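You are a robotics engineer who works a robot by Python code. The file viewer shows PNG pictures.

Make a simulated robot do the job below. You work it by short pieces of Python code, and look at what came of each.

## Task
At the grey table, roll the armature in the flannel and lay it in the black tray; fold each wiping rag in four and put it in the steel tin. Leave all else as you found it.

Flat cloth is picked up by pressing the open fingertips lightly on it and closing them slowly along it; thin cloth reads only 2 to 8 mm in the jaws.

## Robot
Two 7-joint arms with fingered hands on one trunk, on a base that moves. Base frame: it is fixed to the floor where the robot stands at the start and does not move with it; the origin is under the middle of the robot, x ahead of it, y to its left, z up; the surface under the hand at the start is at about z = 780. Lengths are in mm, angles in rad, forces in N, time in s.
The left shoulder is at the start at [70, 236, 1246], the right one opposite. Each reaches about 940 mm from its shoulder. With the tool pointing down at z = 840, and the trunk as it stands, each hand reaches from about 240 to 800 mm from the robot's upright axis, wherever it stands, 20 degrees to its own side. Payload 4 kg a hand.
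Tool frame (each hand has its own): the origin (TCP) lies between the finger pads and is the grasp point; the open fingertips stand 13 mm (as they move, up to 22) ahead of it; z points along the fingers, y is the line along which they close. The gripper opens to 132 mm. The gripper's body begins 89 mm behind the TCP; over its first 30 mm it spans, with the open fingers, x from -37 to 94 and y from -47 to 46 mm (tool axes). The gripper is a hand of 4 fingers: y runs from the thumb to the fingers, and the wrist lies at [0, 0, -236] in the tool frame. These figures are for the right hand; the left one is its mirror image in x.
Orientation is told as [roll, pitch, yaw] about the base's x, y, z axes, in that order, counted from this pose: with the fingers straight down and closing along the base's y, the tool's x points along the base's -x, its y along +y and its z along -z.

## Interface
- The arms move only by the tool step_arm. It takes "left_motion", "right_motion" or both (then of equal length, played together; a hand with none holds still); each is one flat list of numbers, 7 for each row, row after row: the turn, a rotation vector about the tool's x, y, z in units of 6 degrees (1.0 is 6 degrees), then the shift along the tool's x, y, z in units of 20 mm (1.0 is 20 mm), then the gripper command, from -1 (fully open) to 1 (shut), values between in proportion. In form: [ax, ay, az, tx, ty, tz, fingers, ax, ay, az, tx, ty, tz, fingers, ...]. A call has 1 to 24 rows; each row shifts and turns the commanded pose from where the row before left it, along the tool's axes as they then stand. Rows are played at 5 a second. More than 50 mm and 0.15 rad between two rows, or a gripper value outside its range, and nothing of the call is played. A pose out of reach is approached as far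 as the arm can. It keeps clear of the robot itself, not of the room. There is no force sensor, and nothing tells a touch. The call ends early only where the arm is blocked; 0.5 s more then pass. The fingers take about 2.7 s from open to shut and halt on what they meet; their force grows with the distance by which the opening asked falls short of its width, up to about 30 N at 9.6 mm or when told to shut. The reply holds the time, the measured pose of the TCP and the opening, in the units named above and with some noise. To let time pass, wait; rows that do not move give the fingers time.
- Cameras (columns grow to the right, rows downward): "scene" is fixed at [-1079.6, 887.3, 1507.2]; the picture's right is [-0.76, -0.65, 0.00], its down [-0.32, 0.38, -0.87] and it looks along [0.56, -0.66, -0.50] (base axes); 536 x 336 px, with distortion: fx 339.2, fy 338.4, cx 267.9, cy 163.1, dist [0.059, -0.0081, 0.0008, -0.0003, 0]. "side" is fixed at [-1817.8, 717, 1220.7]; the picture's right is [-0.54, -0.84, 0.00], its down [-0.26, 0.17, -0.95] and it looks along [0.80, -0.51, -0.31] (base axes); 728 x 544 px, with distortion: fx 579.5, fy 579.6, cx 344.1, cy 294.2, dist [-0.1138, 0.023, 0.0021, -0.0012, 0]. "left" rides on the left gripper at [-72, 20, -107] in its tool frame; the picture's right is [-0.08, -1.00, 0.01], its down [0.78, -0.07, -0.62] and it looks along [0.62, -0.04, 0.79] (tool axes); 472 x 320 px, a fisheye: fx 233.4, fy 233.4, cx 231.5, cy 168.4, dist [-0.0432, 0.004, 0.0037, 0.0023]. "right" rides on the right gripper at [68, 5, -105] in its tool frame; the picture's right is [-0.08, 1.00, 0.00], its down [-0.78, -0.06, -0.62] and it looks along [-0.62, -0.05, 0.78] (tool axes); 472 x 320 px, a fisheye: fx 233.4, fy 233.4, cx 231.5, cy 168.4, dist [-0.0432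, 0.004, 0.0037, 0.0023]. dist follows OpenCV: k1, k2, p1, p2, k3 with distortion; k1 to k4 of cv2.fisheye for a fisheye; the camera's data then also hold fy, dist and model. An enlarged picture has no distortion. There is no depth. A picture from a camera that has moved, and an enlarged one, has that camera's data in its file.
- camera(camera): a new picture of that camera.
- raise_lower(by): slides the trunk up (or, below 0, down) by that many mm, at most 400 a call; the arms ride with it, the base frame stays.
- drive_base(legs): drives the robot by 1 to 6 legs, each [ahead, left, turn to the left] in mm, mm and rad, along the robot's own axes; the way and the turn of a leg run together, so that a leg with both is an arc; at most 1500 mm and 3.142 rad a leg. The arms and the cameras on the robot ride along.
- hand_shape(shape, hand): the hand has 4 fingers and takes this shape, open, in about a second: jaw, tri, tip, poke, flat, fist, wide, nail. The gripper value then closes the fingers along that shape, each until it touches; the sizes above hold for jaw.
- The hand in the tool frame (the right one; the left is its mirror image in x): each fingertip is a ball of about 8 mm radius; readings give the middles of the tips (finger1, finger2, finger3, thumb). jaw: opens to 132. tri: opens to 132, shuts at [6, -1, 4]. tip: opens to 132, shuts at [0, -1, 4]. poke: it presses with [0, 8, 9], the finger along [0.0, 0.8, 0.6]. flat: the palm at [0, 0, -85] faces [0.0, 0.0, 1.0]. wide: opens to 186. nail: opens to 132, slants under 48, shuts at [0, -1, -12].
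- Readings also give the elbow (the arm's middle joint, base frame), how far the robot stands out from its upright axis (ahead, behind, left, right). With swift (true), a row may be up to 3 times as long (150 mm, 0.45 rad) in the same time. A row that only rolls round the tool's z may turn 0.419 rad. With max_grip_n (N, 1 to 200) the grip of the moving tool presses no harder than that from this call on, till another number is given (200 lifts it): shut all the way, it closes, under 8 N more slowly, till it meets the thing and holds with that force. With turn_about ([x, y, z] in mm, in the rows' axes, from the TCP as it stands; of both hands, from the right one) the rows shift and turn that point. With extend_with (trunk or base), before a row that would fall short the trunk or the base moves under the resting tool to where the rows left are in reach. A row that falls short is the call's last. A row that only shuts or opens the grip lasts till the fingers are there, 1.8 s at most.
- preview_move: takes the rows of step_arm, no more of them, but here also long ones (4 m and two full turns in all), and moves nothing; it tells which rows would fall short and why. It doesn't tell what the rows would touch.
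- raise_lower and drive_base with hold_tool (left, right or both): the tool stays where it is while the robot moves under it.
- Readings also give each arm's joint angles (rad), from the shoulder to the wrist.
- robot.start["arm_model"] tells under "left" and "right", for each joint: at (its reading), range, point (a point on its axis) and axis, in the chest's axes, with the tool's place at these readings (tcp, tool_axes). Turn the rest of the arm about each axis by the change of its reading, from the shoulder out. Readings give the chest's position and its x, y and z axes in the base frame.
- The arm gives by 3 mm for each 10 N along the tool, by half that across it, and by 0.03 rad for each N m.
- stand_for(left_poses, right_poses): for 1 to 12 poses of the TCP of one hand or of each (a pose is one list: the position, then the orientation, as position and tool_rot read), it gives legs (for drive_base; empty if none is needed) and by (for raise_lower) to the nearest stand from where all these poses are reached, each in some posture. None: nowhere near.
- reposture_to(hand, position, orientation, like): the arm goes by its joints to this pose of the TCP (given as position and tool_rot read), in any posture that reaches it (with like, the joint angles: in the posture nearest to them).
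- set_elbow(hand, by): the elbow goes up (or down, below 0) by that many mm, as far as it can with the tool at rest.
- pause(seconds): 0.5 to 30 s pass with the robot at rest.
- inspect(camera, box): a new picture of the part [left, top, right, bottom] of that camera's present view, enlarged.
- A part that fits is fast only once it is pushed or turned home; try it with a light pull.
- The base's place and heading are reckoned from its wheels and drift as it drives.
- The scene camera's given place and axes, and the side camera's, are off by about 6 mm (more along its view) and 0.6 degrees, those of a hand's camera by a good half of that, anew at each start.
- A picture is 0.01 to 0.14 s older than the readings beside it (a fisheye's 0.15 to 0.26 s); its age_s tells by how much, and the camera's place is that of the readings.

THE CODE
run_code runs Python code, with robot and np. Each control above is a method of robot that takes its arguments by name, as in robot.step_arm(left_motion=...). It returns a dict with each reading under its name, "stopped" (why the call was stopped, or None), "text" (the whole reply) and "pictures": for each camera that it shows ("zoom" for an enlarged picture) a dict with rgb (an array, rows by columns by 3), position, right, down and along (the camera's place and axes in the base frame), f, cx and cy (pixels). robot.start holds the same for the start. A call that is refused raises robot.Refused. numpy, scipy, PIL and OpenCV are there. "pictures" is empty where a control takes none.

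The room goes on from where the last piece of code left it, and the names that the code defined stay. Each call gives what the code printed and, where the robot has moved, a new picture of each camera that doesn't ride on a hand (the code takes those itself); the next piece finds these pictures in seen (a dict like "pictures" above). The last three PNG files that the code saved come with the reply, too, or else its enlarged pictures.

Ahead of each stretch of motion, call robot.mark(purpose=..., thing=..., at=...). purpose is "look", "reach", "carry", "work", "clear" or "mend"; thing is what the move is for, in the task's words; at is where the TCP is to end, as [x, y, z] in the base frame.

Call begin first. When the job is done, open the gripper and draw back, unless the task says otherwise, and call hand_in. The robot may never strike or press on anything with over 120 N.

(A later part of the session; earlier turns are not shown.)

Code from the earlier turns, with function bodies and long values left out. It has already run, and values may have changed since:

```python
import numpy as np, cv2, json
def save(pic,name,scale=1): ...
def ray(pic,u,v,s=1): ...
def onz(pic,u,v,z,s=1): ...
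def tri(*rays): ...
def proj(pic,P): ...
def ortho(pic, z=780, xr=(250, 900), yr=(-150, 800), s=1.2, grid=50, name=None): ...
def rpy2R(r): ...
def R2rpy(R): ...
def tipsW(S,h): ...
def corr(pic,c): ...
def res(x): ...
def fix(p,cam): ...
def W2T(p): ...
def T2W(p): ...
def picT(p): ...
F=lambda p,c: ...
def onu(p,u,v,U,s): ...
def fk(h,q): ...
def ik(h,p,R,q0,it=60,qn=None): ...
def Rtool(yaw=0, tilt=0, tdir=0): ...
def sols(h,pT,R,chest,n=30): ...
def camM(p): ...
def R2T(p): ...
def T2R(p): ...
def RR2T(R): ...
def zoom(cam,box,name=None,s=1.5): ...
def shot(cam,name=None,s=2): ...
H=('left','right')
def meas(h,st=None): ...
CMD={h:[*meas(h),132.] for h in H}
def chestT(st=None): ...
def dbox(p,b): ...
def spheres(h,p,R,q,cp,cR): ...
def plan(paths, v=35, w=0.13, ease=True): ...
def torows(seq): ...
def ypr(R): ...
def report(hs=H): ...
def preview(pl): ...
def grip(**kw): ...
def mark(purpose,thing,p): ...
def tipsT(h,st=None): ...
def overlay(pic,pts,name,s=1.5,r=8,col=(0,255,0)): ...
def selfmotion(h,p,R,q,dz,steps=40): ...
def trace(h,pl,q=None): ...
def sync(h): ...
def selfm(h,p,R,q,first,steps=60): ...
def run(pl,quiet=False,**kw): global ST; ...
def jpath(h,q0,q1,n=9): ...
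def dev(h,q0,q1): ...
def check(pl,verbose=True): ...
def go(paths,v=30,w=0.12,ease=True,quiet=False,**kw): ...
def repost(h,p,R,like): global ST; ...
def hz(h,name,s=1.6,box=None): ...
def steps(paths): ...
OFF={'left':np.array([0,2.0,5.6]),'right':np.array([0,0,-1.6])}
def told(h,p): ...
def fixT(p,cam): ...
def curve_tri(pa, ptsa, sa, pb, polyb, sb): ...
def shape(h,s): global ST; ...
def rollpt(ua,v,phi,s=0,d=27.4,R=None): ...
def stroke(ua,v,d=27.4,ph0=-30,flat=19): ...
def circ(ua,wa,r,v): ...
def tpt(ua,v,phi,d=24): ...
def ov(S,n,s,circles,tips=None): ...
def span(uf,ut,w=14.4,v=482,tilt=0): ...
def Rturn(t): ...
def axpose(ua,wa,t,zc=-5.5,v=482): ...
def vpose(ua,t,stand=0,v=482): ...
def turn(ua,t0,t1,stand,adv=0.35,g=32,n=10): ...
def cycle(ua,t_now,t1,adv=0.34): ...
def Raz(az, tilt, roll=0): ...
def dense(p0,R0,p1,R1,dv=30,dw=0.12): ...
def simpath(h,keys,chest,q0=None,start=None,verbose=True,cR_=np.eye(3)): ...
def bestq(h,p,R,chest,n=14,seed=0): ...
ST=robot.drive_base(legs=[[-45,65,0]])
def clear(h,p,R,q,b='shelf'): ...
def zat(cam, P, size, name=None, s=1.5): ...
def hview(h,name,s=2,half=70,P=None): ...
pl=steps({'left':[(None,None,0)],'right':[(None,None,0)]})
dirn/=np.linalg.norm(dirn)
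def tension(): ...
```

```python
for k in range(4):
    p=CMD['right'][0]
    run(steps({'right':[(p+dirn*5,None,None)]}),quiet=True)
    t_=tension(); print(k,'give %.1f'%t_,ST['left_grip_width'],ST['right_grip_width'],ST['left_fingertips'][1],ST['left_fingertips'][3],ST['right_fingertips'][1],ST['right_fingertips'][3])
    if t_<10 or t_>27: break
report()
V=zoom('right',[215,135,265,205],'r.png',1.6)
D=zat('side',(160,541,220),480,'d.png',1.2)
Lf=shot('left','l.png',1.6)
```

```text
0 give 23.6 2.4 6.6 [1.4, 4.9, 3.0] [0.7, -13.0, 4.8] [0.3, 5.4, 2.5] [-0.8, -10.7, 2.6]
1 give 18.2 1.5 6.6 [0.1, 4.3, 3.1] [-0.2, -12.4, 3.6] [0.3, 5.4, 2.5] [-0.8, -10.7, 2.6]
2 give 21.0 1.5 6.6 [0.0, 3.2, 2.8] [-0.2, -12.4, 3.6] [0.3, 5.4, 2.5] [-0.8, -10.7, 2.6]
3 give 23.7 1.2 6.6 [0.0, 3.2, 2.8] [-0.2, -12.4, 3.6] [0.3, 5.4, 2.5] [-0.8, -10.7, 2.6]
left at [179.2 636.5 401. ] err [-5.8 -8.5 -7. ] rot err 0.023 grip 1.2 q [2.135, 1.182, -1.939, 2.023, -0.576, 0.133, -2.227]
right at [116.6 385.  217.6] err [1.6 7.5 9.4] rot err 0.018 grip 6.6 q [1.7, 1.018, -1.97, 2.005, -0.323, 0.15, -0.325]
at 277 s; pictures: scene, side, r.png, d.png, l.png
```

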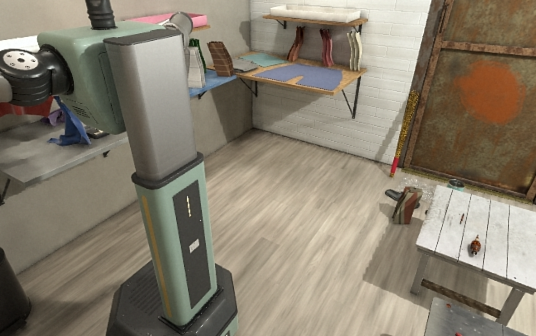

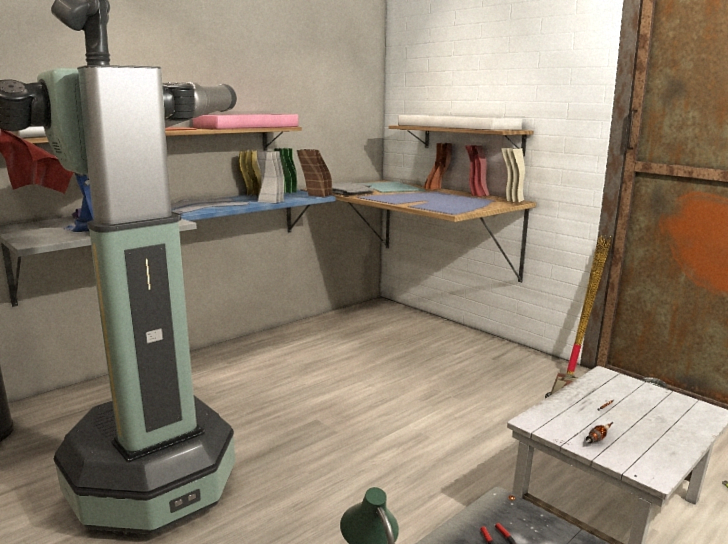

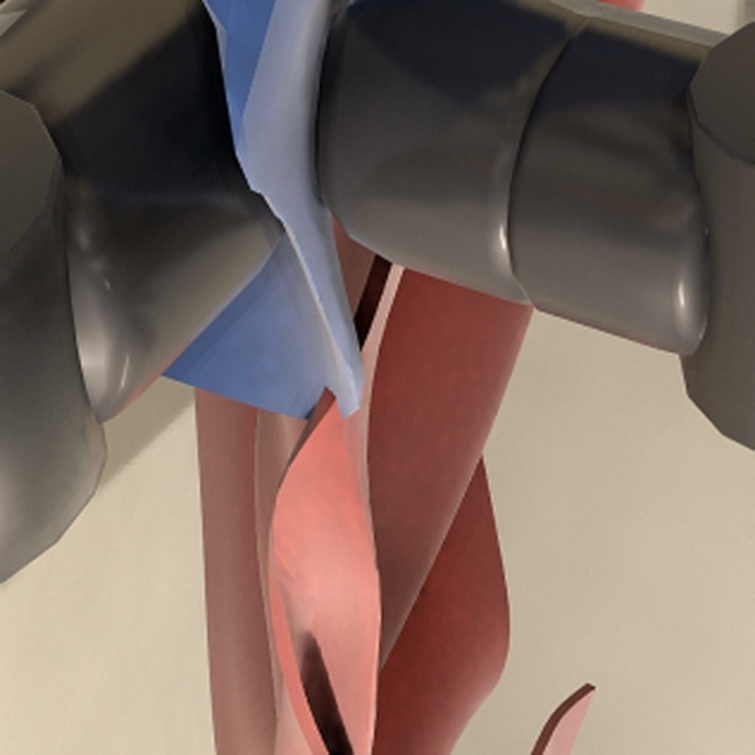

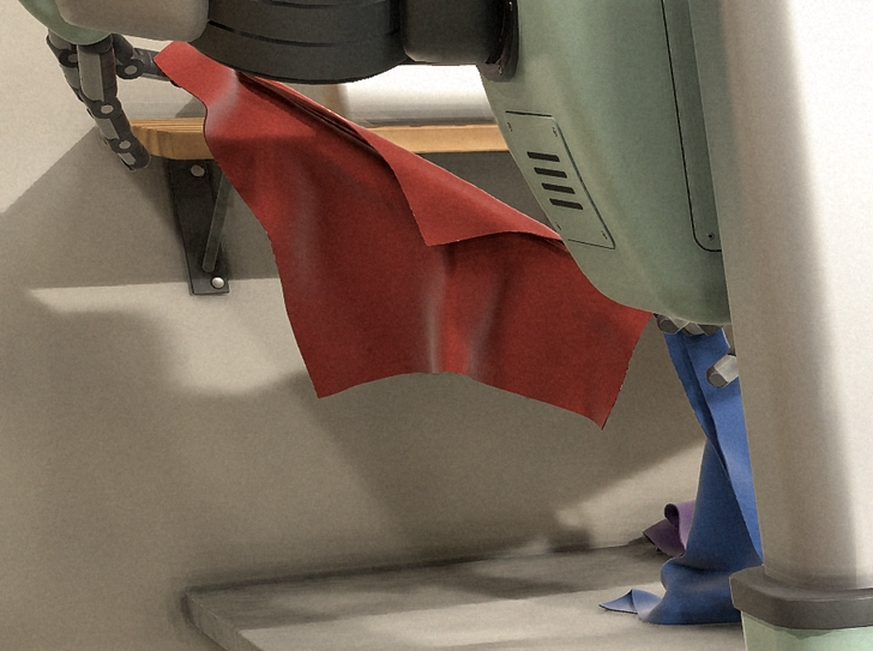

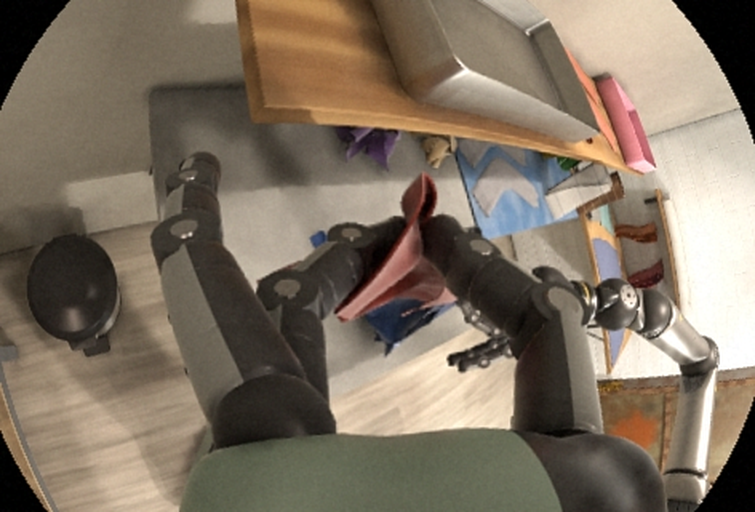

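```python
mark('mend','blue wiping rag caught on the red one',(140,505,262))
pl=plan({'right':[((140,505,262),None,None)],'left':[((180,625,425),None,None)]},v=18)
assert check(pl); run(pl,max_grip_n=16); print(ST['right_fingertips'],ST['left_fingertips'])
V=zoom('right',[205,115,275,205],'r.png',1.8)
D=zat('side',(145,515,262),110,'d.png',1.2)
Zl=zat('left',(140,510,265),130,'l.png',1.8)
```

```text
left rows 10 ikerr 0.001 {} q [ 2.16  1.15 -1.92  2.01 -0.59  0.12 -2.18] min margin 0.50 (J4)
right rows 10 ikerr 0.001 {} q [ 1.74  0.69 -1.87  1.9  -0.39  0.03 -0.08] min margin 0.53 (J4)
right at [139.3 504.5 262.8] err [-0.7 -0.5  0.8] rot err 0.003 grip 5.7 q [1.735, 0.703, -1.859, 1.918, -0.398, 0.019, -0.086]
left at [177.5 623.7 426. ] err [-2.5 -1.3  1. ] rot err 0.005 grip 1.2 q [2.19, 1.152, -1.939, 2.042, -0.592, 0.108, -2.157]
t 280.2
[[22.9, 78.2, 3.8], [-0.4, 5.6, 2.8], [-22.4, 77.4, 3.6], [-0.8, -10.7, 2.6]] [[-23.2, 77.5, 4.0], [0.6, 5.2, 2.9], [22.9, 77.0, 4.1], [0.1, -11.8, 3.5]]
at 282 s; pictures: scene, side, r.png, d.png, l.png
```

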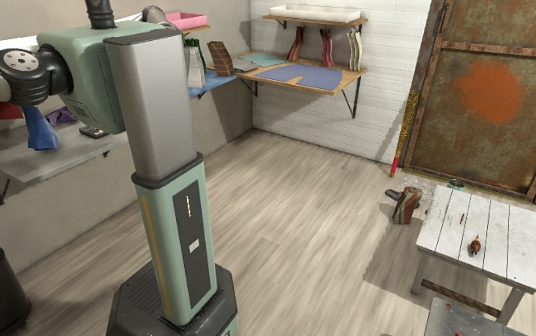

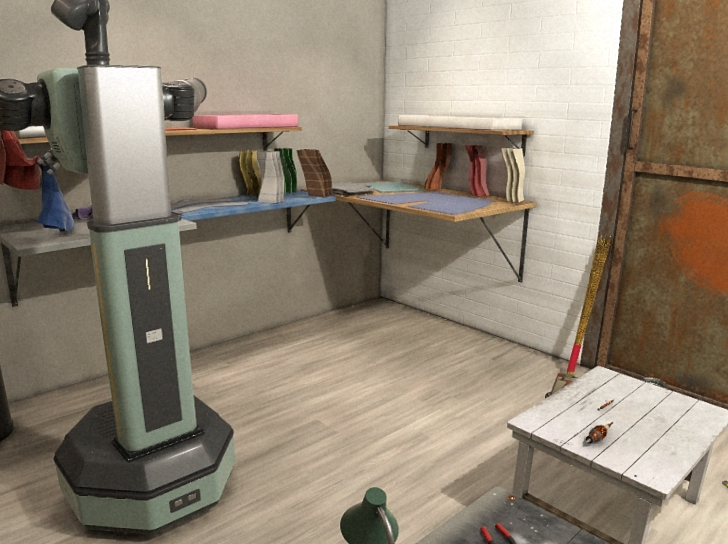

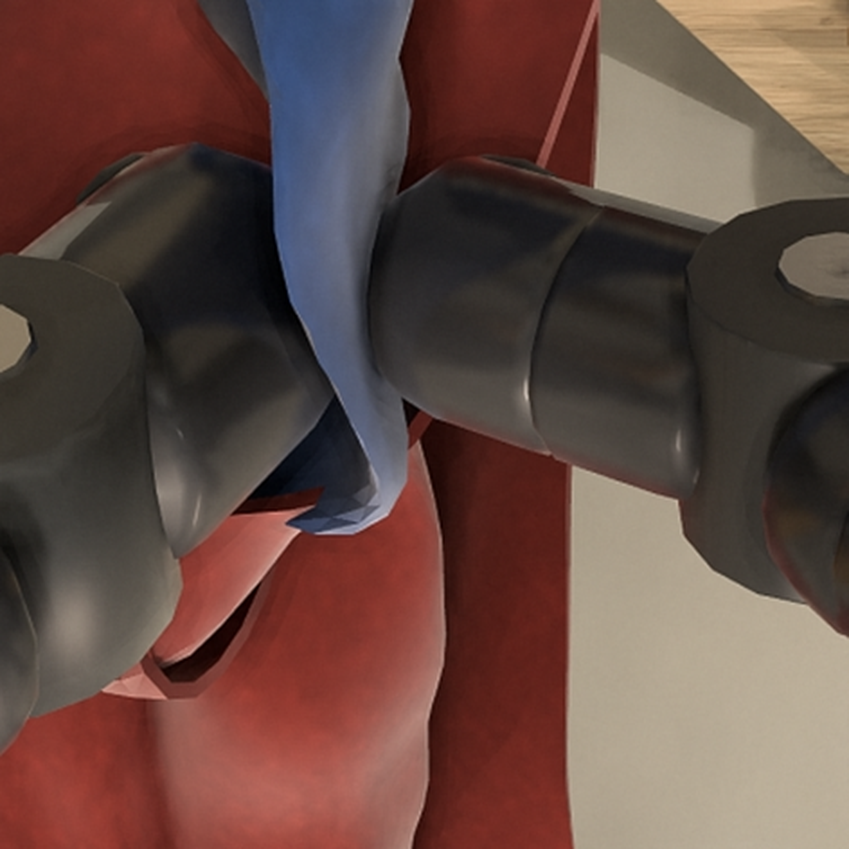

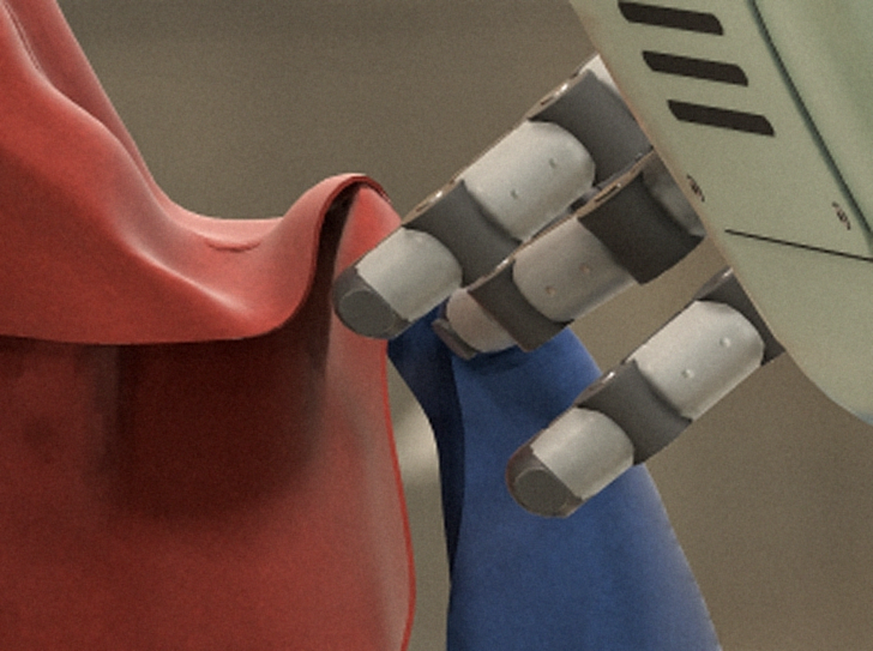

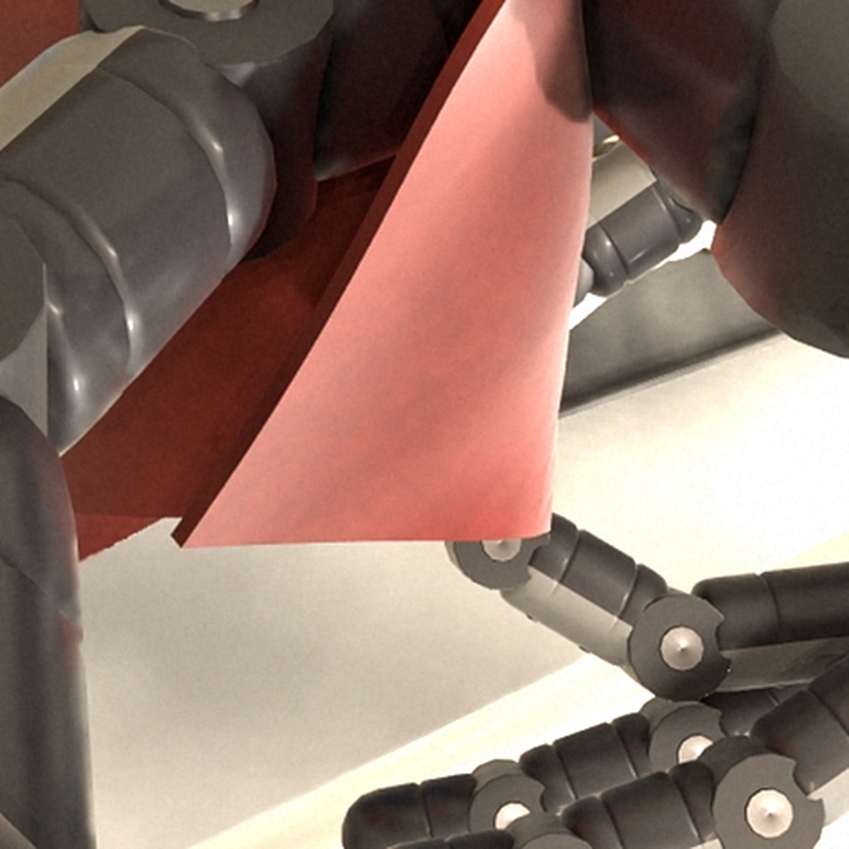

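```python
KL3=[('hang',(150,540,440),Raz(-45,60,50)),('side',(120,600,170),Raz(-65,80,-70)),('spread',(-10,690,250),Rtool(90,40,-80)),('lay',(110,690,140),Rtool(80,38,-55)),
    ('fold',(-20,690,15),Raz(-45,50,0)),('g2',(30,690,0),Raz(-75,65,0)),('mid2',(30,570,135),Rtool(15,25,-70)),('end2',(30,460,30),Rtool(10,3,0)),('pack',(-18,510,0),Raz(-45,65,0)),('tin',(345,480,385),Raz(-40,38,0)),('blue',(220,420,25),Raz(-40,20,90))]
KR3=[('corner',(120,500,170),Raz(65,85,70)),('hang',(120,500,430),Raz(60,55,60)),('spread',(-10,455,250),Rtool(90,40,80)),('lay',(110,455,140),Rtool(100,38,55)),
    ('fold',(-20,455,15),Raz(45,50,0)),('pack',(-18,500,0),Raz(45,65,0)),('tin',(345,480,385),Raz(40,38,0)),('tin2',(345,300,385),Raz(40,38,0))]
for dz in (0,70,130,190):
    chest=chestT()[0]+[0,0,dz]; print('=====',dz)
    for h,K_ in (('left',KL3),('right',KR3)):
        print(h,' '.join('%s %.2f'%(k[0],bestq(h,k[1],k[2],chest)[0]) for k in K_))
```

```text
===== 0
left hang 0.39 side 0.71 spread 0.33 lay 0.57 fold 0.38 g2 0.65 mid2 0.40 end2 0.43 pack 0.48 tin 0.58 blue 0.35
right corner 0.71 hang 0.51 spread 0.26 lay 0.58 fold 0.36 pack 0.55 tin 0.52 tin2 0.52
===== 70
left hang 0.35 side 0.87 spread 0.37 lay 0.66 fold 0.58 g2 0.63 mid2 0.49 end2 0.38 pack 0.63 tin 0.56 blue 0.28
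right corner 0.88 hang 0.48 spread 0.30 lay 0.67 fold 0.56 pack 0.60 tin 0.56 tin2 0.61
===== 130
left hang 0.35 side 1.04 spread 0.44 lay 0.77 fold 0.63 g2 0.64 mid2 0.59 end2 0.47 pack 0.69 tin 0.63 blue 0.23
right corner 1.02 hang 0.48 spread 0.37 lay 0.77 fold 0.70 pack 0.62 tin 0.59 tin2 0.66
===== 190
left hang 0.38 side 1.17 spread 0.53 lay 0.90 fold 0.66 g2 0.62 mid2 0.72 end2 0.46 pack 0.72 tin 0.69 blue -1.00
right corner 0.91 hang 0.50 spread 0.47 lay 0.91 fold 0.69 pack 0.69 tin 0.60 tin2 0.66
at 282 s; pictures: none, as the robot has not moved
```

```python
mark('carry','blue wiping rag',(150,385,150))
ST=robot.raise_lower(by=130); print(ST['stopped'])
for h in H:
    CMD[h][0]=CMD[h][0]+[0,0,130]
report(); cp,cR=chestT(); print(cp)
D=zat('side',(160,541,300),700,'d.png',1.3)
S_=zat('scene',(160,541,280),600,'s.png',2)
```

```text
None
left at [178.1 624.1 554.4] err [-1.9 -0.9 -0.6] rot err 0.002 grip 1.2 q [2.189, 1.154, -1.941, 2.042, -0.59, 0.108, -2.161]
right at [139.6 504.9 391.7] err [-0.4 -0.1 -0.3] rot err 0.003 grip 5.7 q [1.738, 0.702, -1.866, 1.918, -0.391, 0.019, -0.084]
[-440.58  460.82  594.5 ]
at 287 s; pictures: scene, side, d.png, s.png
```

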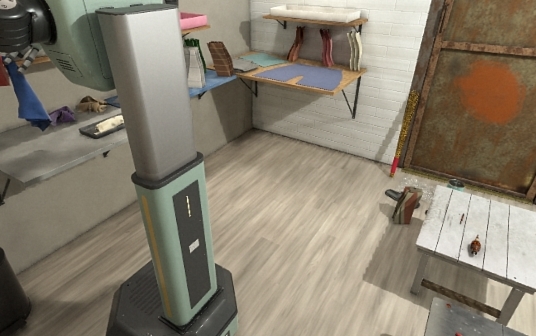

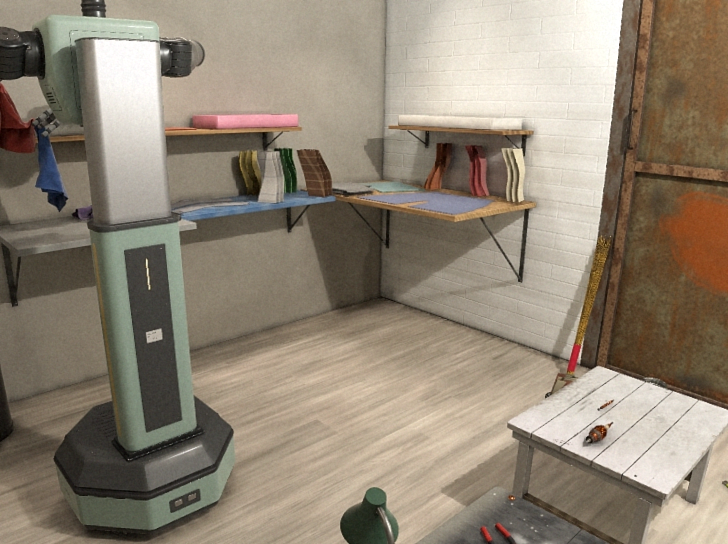

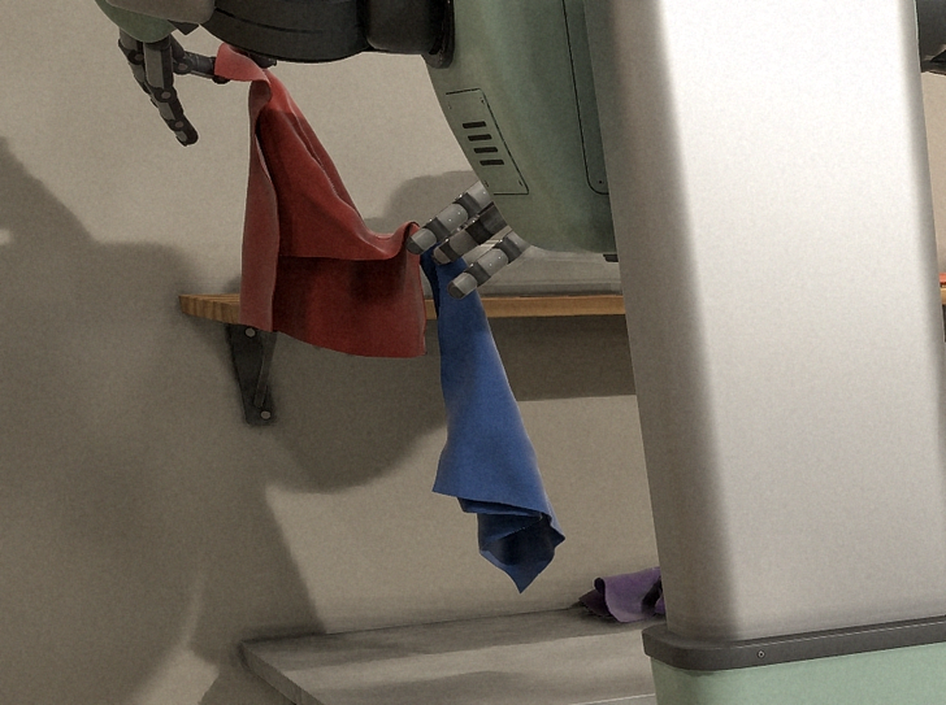

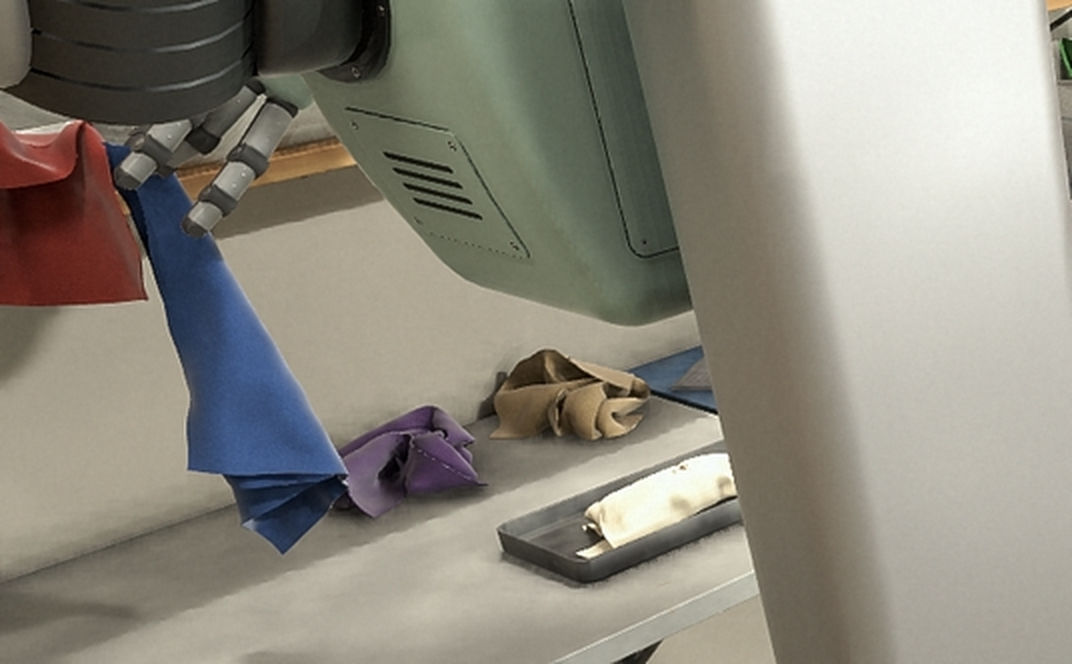

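```python
Rr_=CMD['right'][1]; Rl_=CMD['left'][1]
PL={'right':[((200,400,385),Raz(62,55,80),None),((205,380,315),Raz(60,55,80),None),((175,380,225),Raz(60,58,80),None),((140,385,160),Raz(62,62,78),None)],
    'left':[((185,570,540),None,None),((180,545,490),None,None),((160,525,430),None,None),((140,510,395),Raz(-50,58,45),None)]}
pl=plan(PL,v=26); assert check(pl); run(pl)
mark('clear','blue wiping rag',(85,325,190))
run(steps({'right':[(None,None,g) for g in (15,35,55,70)]}),quiet=True)
go({'right':[((85,325,190),Raz(58,72,74),70)]},v=22)
D=zat('side',(140,480,200),520,'d.png',1.3)
S_=zat('scene',(140,480,180),480,'s.png',2)
V=shot('right','r.png',2)
```

```text
left rows 16 ikerr 0.001 {} q [ 1.85  0.93 -2.04  2.14 -0.28 -0.24 -2.19] min margin 0.37 (J4)
right rows 16 ikerr 0.001 {} q [ 1.24  0.82 -2.05  1.63  0.16  0.14 -0.59] min margin 0.51 (J3)
right at [138.3 384.4 160.7] err [-1.7 -0.6  0.7] rot err 0.004 grip 5.7 q [1.229, 0.843, -2.033, 1.658, 0.147, 0.133, -0.607]
left at [137.5 508.1 395.7] err [-2.5 -1.9  0.7] rot err 0.002 grip 1.2 q [1.848, 0.941, -2.026, 2.157, -0.302, -0.257, -2.182]
t 293.0
right rows 6 ikerr 0.000 {} q [ 1.13  1.06 -2.07  1.81  0.39  0.22 -0.78] min margin 0.50 (J3)
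right at [ 84.  323.8 190. ] err [-1.  -1.2  0. ] rot err 0.004 grip 69.3 q [1.14, 1.072, -2.082, 1.817, 0.405, 0.216, -0.784]
t 299.1
at 299 s; pictures: scene, side, d.png, s.png, r.png
```

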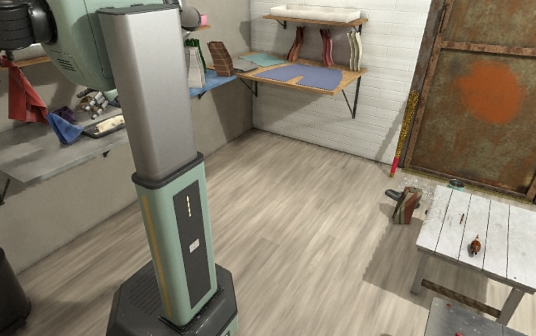

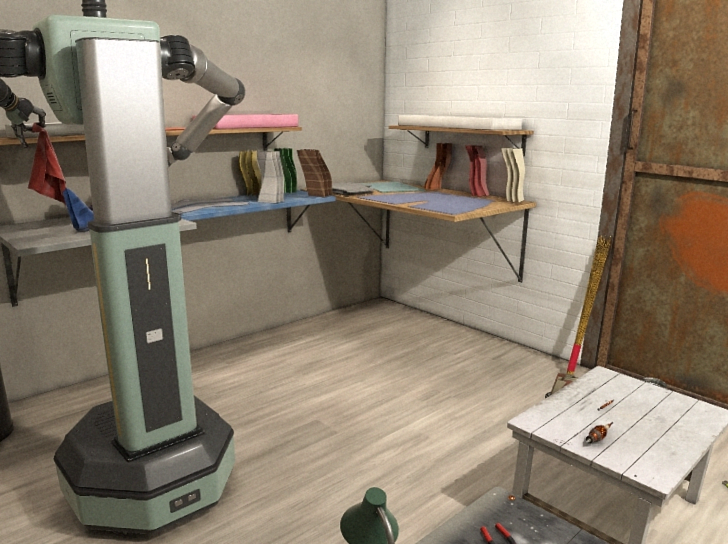

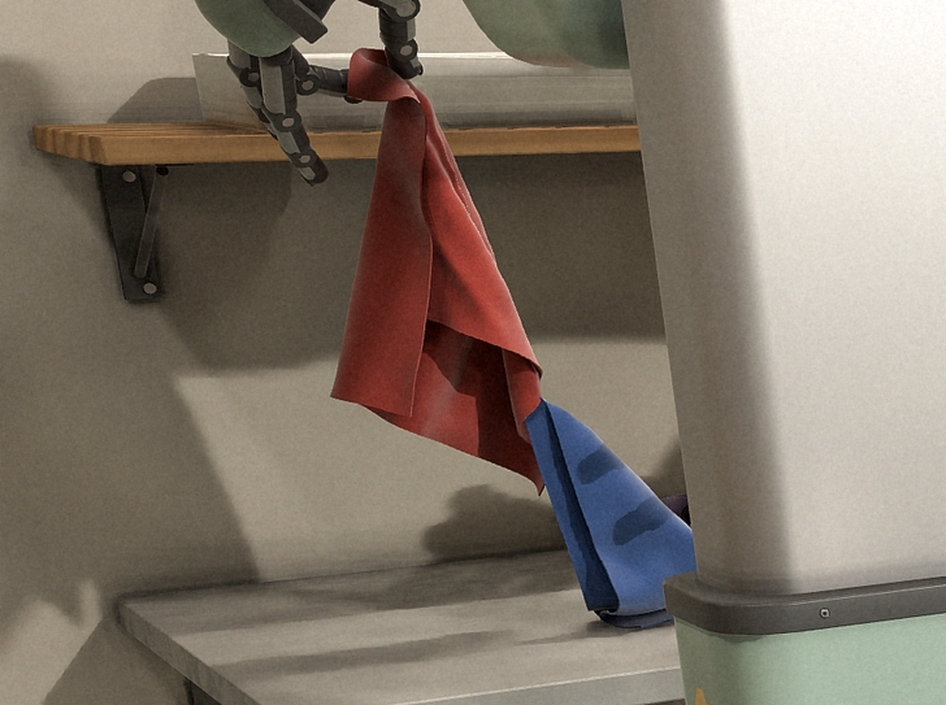

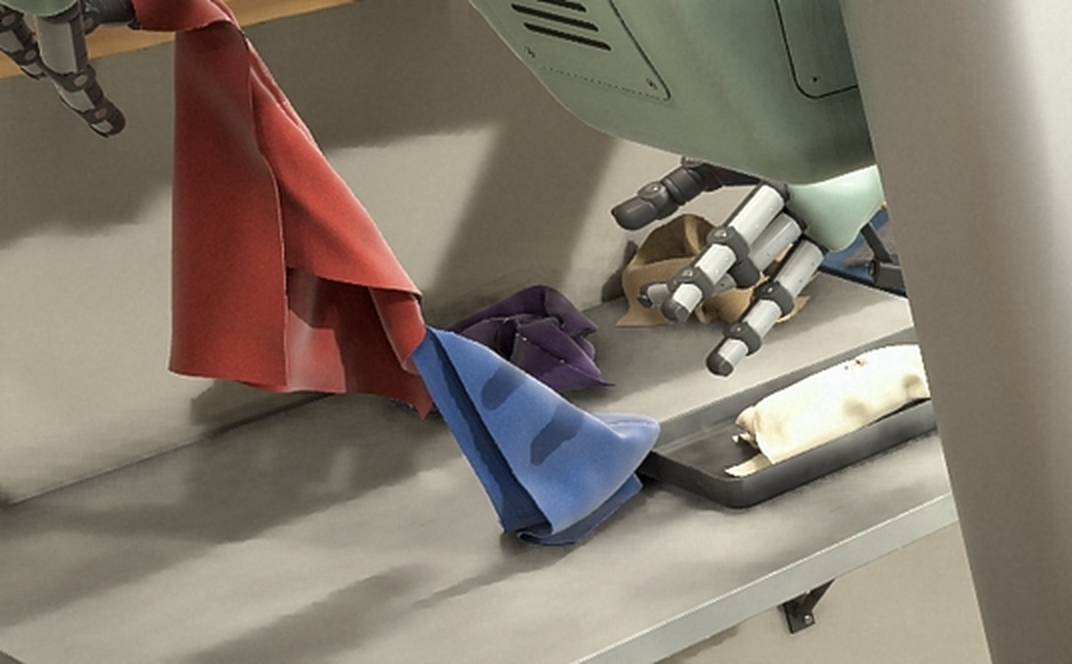

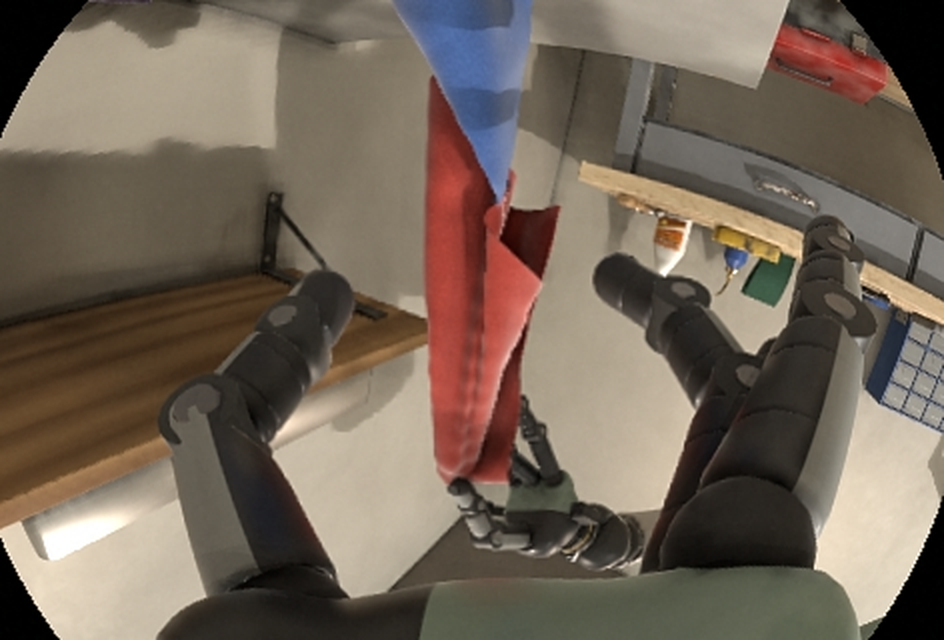

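```python
V=zoom('right',[195,70,305,200],'r.png',2)
D=zat('side',(135,490,200),220,'d.png',1.4)
S_=zat('scene',(135,490,200),220,'s.png',2)
```

```text
at 299 s; pictures: r.png, d.png, s.png
```

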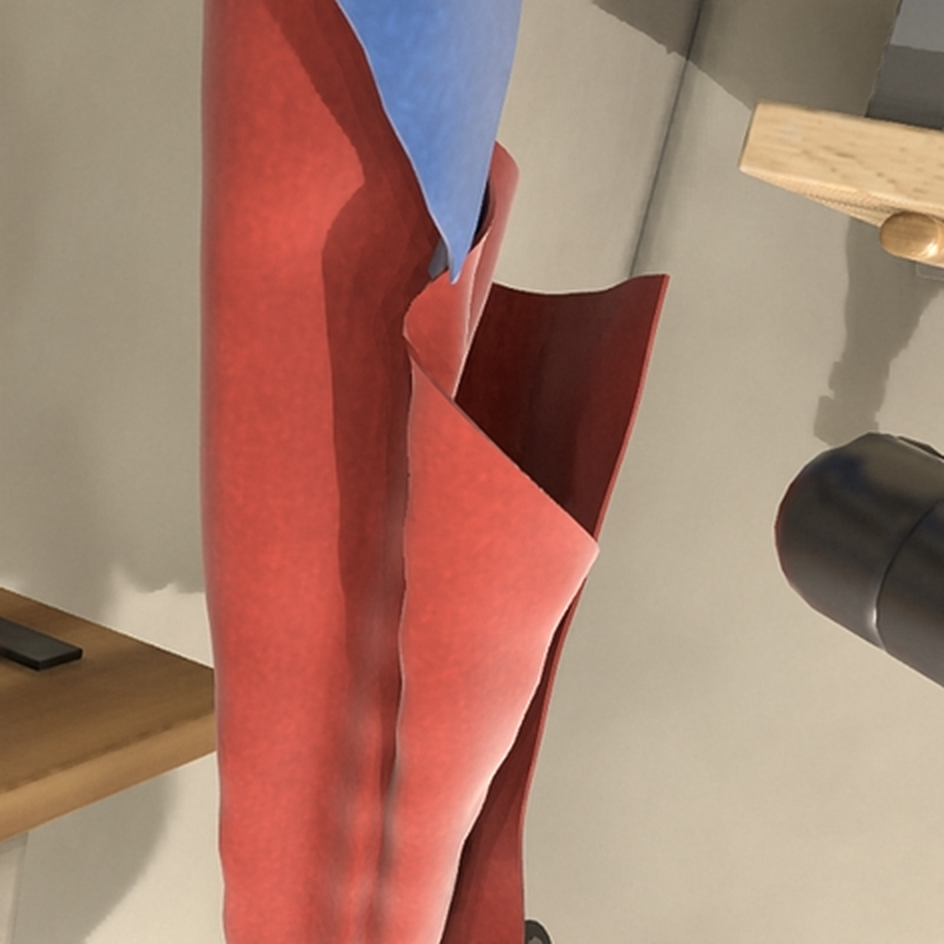

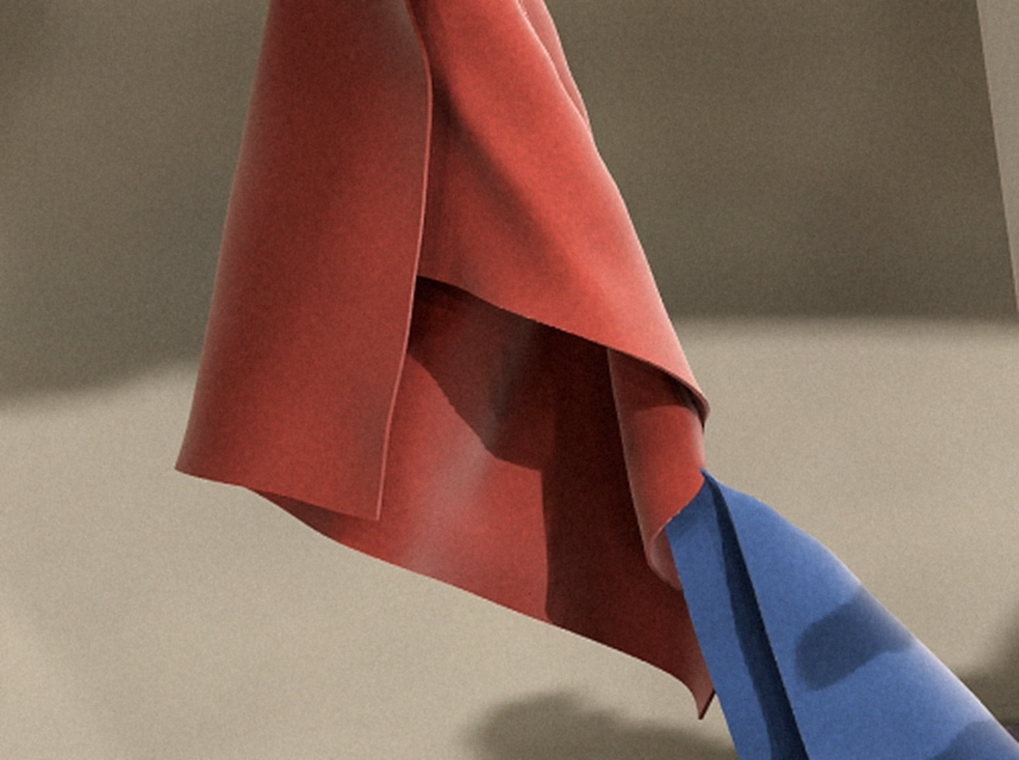

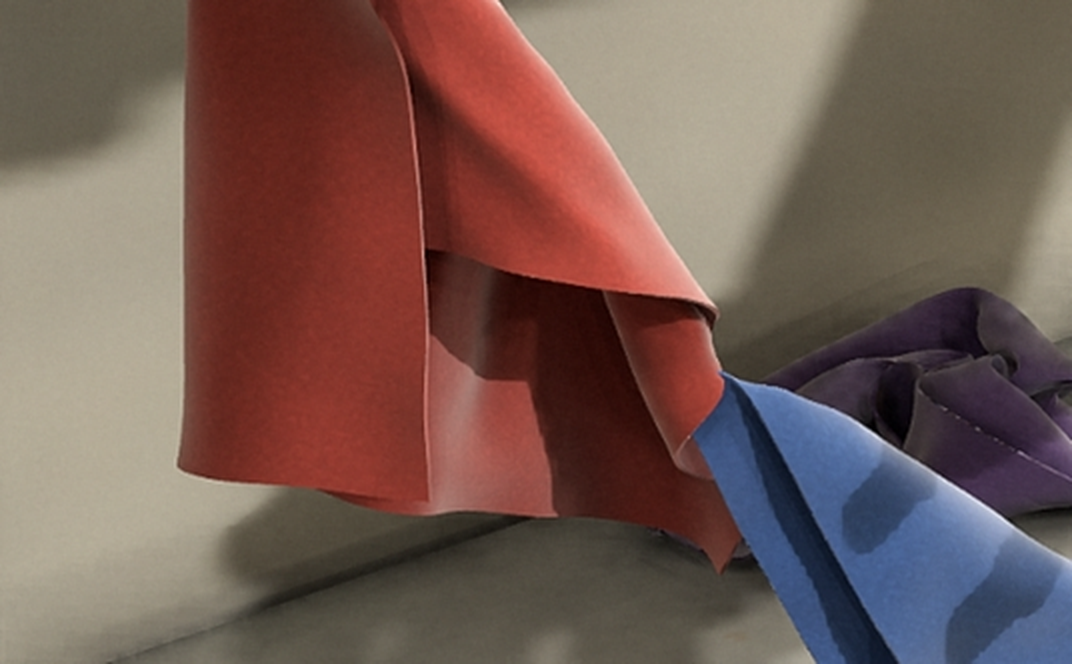

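```python
K4=tri(ray(V,668,275,2),ray(D,378,520,1.4),ray(S_,428,500,2)); print(K4)
print('side hem'); e1=curve_tri(V,[(645,370),(620,470),(570,620),(540,740)],2,D,[(378,520),(388,430),(410,340),(420,240),(430,100),(420,20)],1.4)
print('bottom hem'); e2=curve_tri(V,[(630,278),(590,292),(545,294),(500,285)],2,D,[(378,520),(310,505),(250,488),(210,478),(177,468)],1.4)
print('link',tri(ray(V,455,275,2),ray(D,705,470,1.4)),'K1',tri(ray(S_,722,572,2),ray(D,702,718,1.4)))
```

```text
(array([125.53, 533.42, 167.92]), [0.7, 0.8, 0.8])
side hem
(645, 370) [123.5 528.6 186.2] [0.1, 0.1]
(620, 470) [121.5 522.3 206. ] [0.0, 0.0]
(570, 620) [121.2 513.3 237.3] [0.2, 0.2]
(540, 740) [119.4 508.2 262. ] [0.3, 0.3]
bottom hem
(630, 278) [134.2 537.4 169.5] [0.0, 0.0]
(590, 292) [147.3 553.2 174.8] [0.0, 0.0]
(545, 294) [160.7 561.9 177.8] [0.0, 0.0]
(500, 285) [172.9 563.9 178.2] [0.0, 0.0]
link (array([133.85, 446.27, 172.87]), [0.9, 0.9]) K1 (array([182.55, 444.3 ,  98.1 ]), [0.2, 0.2])
at 299 s; pictures: none, as the robot has not moved
```

```python
pK=np.array([134.8,539,185.8])
for az,ti in [(22,90),(22,105),(35,90),(35,100),(44,100)]:
    Rk=Raz(az,ti,90); p=pK-3*Rk[:,2]
    print(az,ti,'best',round(bestq('right',p,Rk,cp)[0],2)); simpath('right',[('pre',p-70*Rk[:,2],Rk),('g',p,Rk),('hang',(100,470,380),Raz(60,45,40))],cp)
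```

```text
22 90 best 0.61
pre      e0.000 mg 0.20 J5  [ 0.53  0.34 -1.83  1.59  1.27 -0.33 -1.05] elbow [-212.  136.  299.]
g        e0.000 mg 0.34 J5  [ 0.6   0.25 -1.76  1.41  1.13 -0.36 -0.91] elbow [-185.  166.  308.]
hang     e0.000 mg 0.44 J4  [ 1.74  0.74 -1.77  2.07 -0.69 -0.14 -0.62] elbow [-101.   12.  637.]
22 105 best 0.51
pre      e0.000 mg 0.10 J5  [ 0.4   0.19 -1.75  1.16  1.36  0.04 -0.85] elbow [-245.  190.  273.]
g        e0.000 mg 0.21 J5  [ 0.48  0.11 -1.69  1.05  1.25  0.01 -0.79] elbow [-216.  218.  284.]
hang     e0.000 mg 0.44 J4  [ 1.8   0.73 -1.84  2.08 -0.64 -0.13 -0.6 ] elbow [-101.   15.  650.]
35 90 best 0.79
pre      e0.000 mg 0.42 J5  [ 0.65  0.51 -1.88  1.66  1.04 -0.19 -0.85] elbow [-191.   79.  336.]
g        e0.000 mg 0.53 J5  [ 0.7   0.39 -1.82  1.47  0.93 -0.22 -0.75] elbow [-165.  121.  335.]
hang     e0.000 mg 0.44 J4  [ 1.82  0.72 -1.86  2.08 -0.62 -0.13 -0.59] elbow [-101.   16.  656.]
35 100 best 0.7
pre      e0.000 mg 0.31 J5  [ 0.54  0.41 -1.83  1.4   1.16  0.05 -0.78] elbow [-211.  113.  307.]
g        e0.000 mg 0.41 J5  [ 0.6   0.3  -1.77  1.26  1.06  0.01 -0.71] elbow [-185.  152.  311.]
hang     e0.000 mg 0.43 J4  [ 1.85  0.72 -1.9   2.08 -0.6  -0.12 -0.58] elbow [-102.   17.  662.]
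44 100 best 0.77
pre      e0.000 mg 0.42 J5  [ 0.61  0.49 -1.84  1.39  1.04  0.18 -0.66] elbow [-198.   88.  326.]
g        e0.000 mg 0.51 J5  [ 0.66  0.35 -1.79  1.26  0.96  0.14 -0.61] elbow [-174.  132.  325.]
hang     e0.000 mg 0.43 J4  [ 1.89  0.71 -1.95  2.08 -0.56 -0.12 -0.57] elbow [-102.   20.  672.]
at 299 s; pictures: none, as the robot has not moved
```

```python
Rk=Raz(30,95,90); pk=told('right',pK-3*Rk[:,2])
mark('reach','red wiping rag',pk)
go({'right':[((50,410,190),Raz(45,82,82),55),(pk-Rk[:,2]*75+[-8,-12,0],Raz(33,93,88),42),(pk-Rk[:,2]*42,Rk,38,16)]},v=30)
V=hview('right','r.png',1.8,80); overlay(V,[pK],'r.png',1.8,3)
D=zat('side',pK,170,'d.png',1.2); overlay(D,np.vstack([tipsT('right')-OFF['right'],pK]),'d.png',1.2,8)
```

```text
right rows 10 ikerr 0.000 {} q [ 0.58  0.36 -1.82  1.45  1.13 -0.15 -0.85] min margin 0.31 (J5)
right at [ 95.2 515.9 180.8] err [-0.8 -0.7  0.5] rot err 0.002 grip 38.7 q [0.576, 0.375, -1.819, 1.477, 1.138, -0.143, -0.864]
t 302.3
at 302 s; pictures: scene, side, r.png, d.png
```

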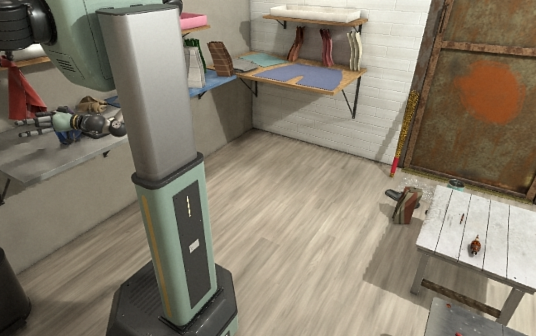

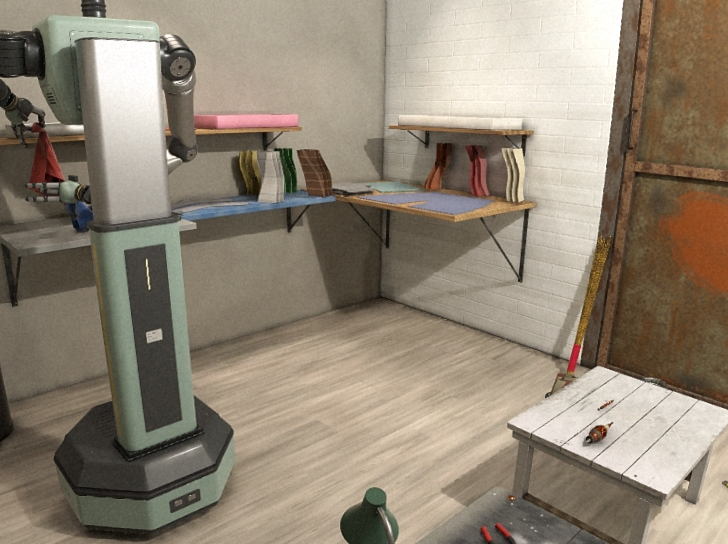

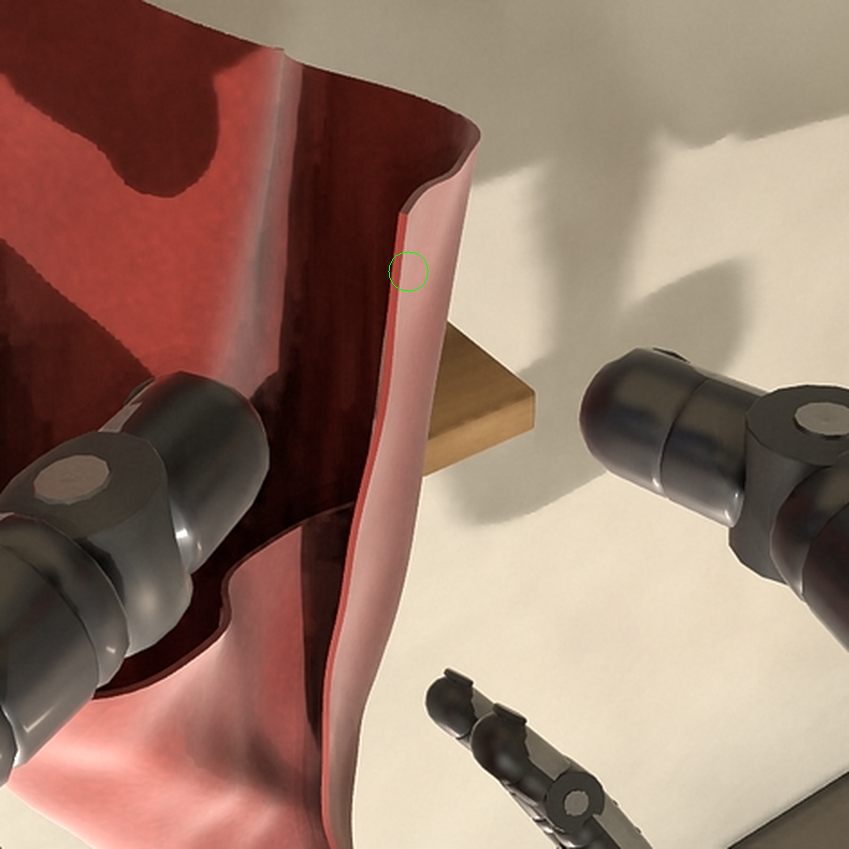

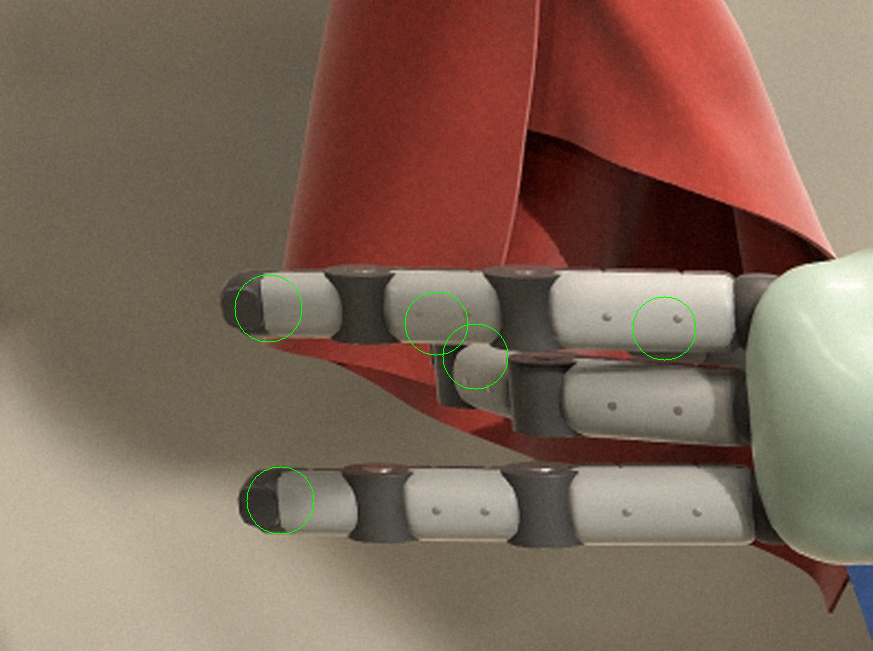

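```python
pk=told('right',pK-1*Rk[:,2])
a=plan({'right':[(pk,Rk,36,14)]},v=14)['right']
pl={'right':a+[(pk,Rk,g) for g in (24,12,0,0)]}
assert check(pl); run(pl,max_grip_n=14); print(ST['right_fingertips'])
V=hview('right','r.png',1.6,70)
Lz=hview('left','l.png',1.6,70)
```

```text
right rows 9 ikerr 0.001 {} q [ 0.62  0.3  -1.77  1.35  1.05 -0.16 -0.79] min margin 0.34 (J5)
right at [133.1 538.4 185.1] err [-0.8 -0.1  1. ] rot err 0.005 grip 0.0 q [0.62, 0.302, -1.785, 1.363, 1.072, -0.164, -0.796]
t 306.2
[[22.9, 102.0, -12.3], [0.5, 7.1, 7.4], [-22.9, 99.2, -9.3], [0.1, -9.3, 5.2]]
at 307 s; pictures: scene, side, r.png, l.png
```

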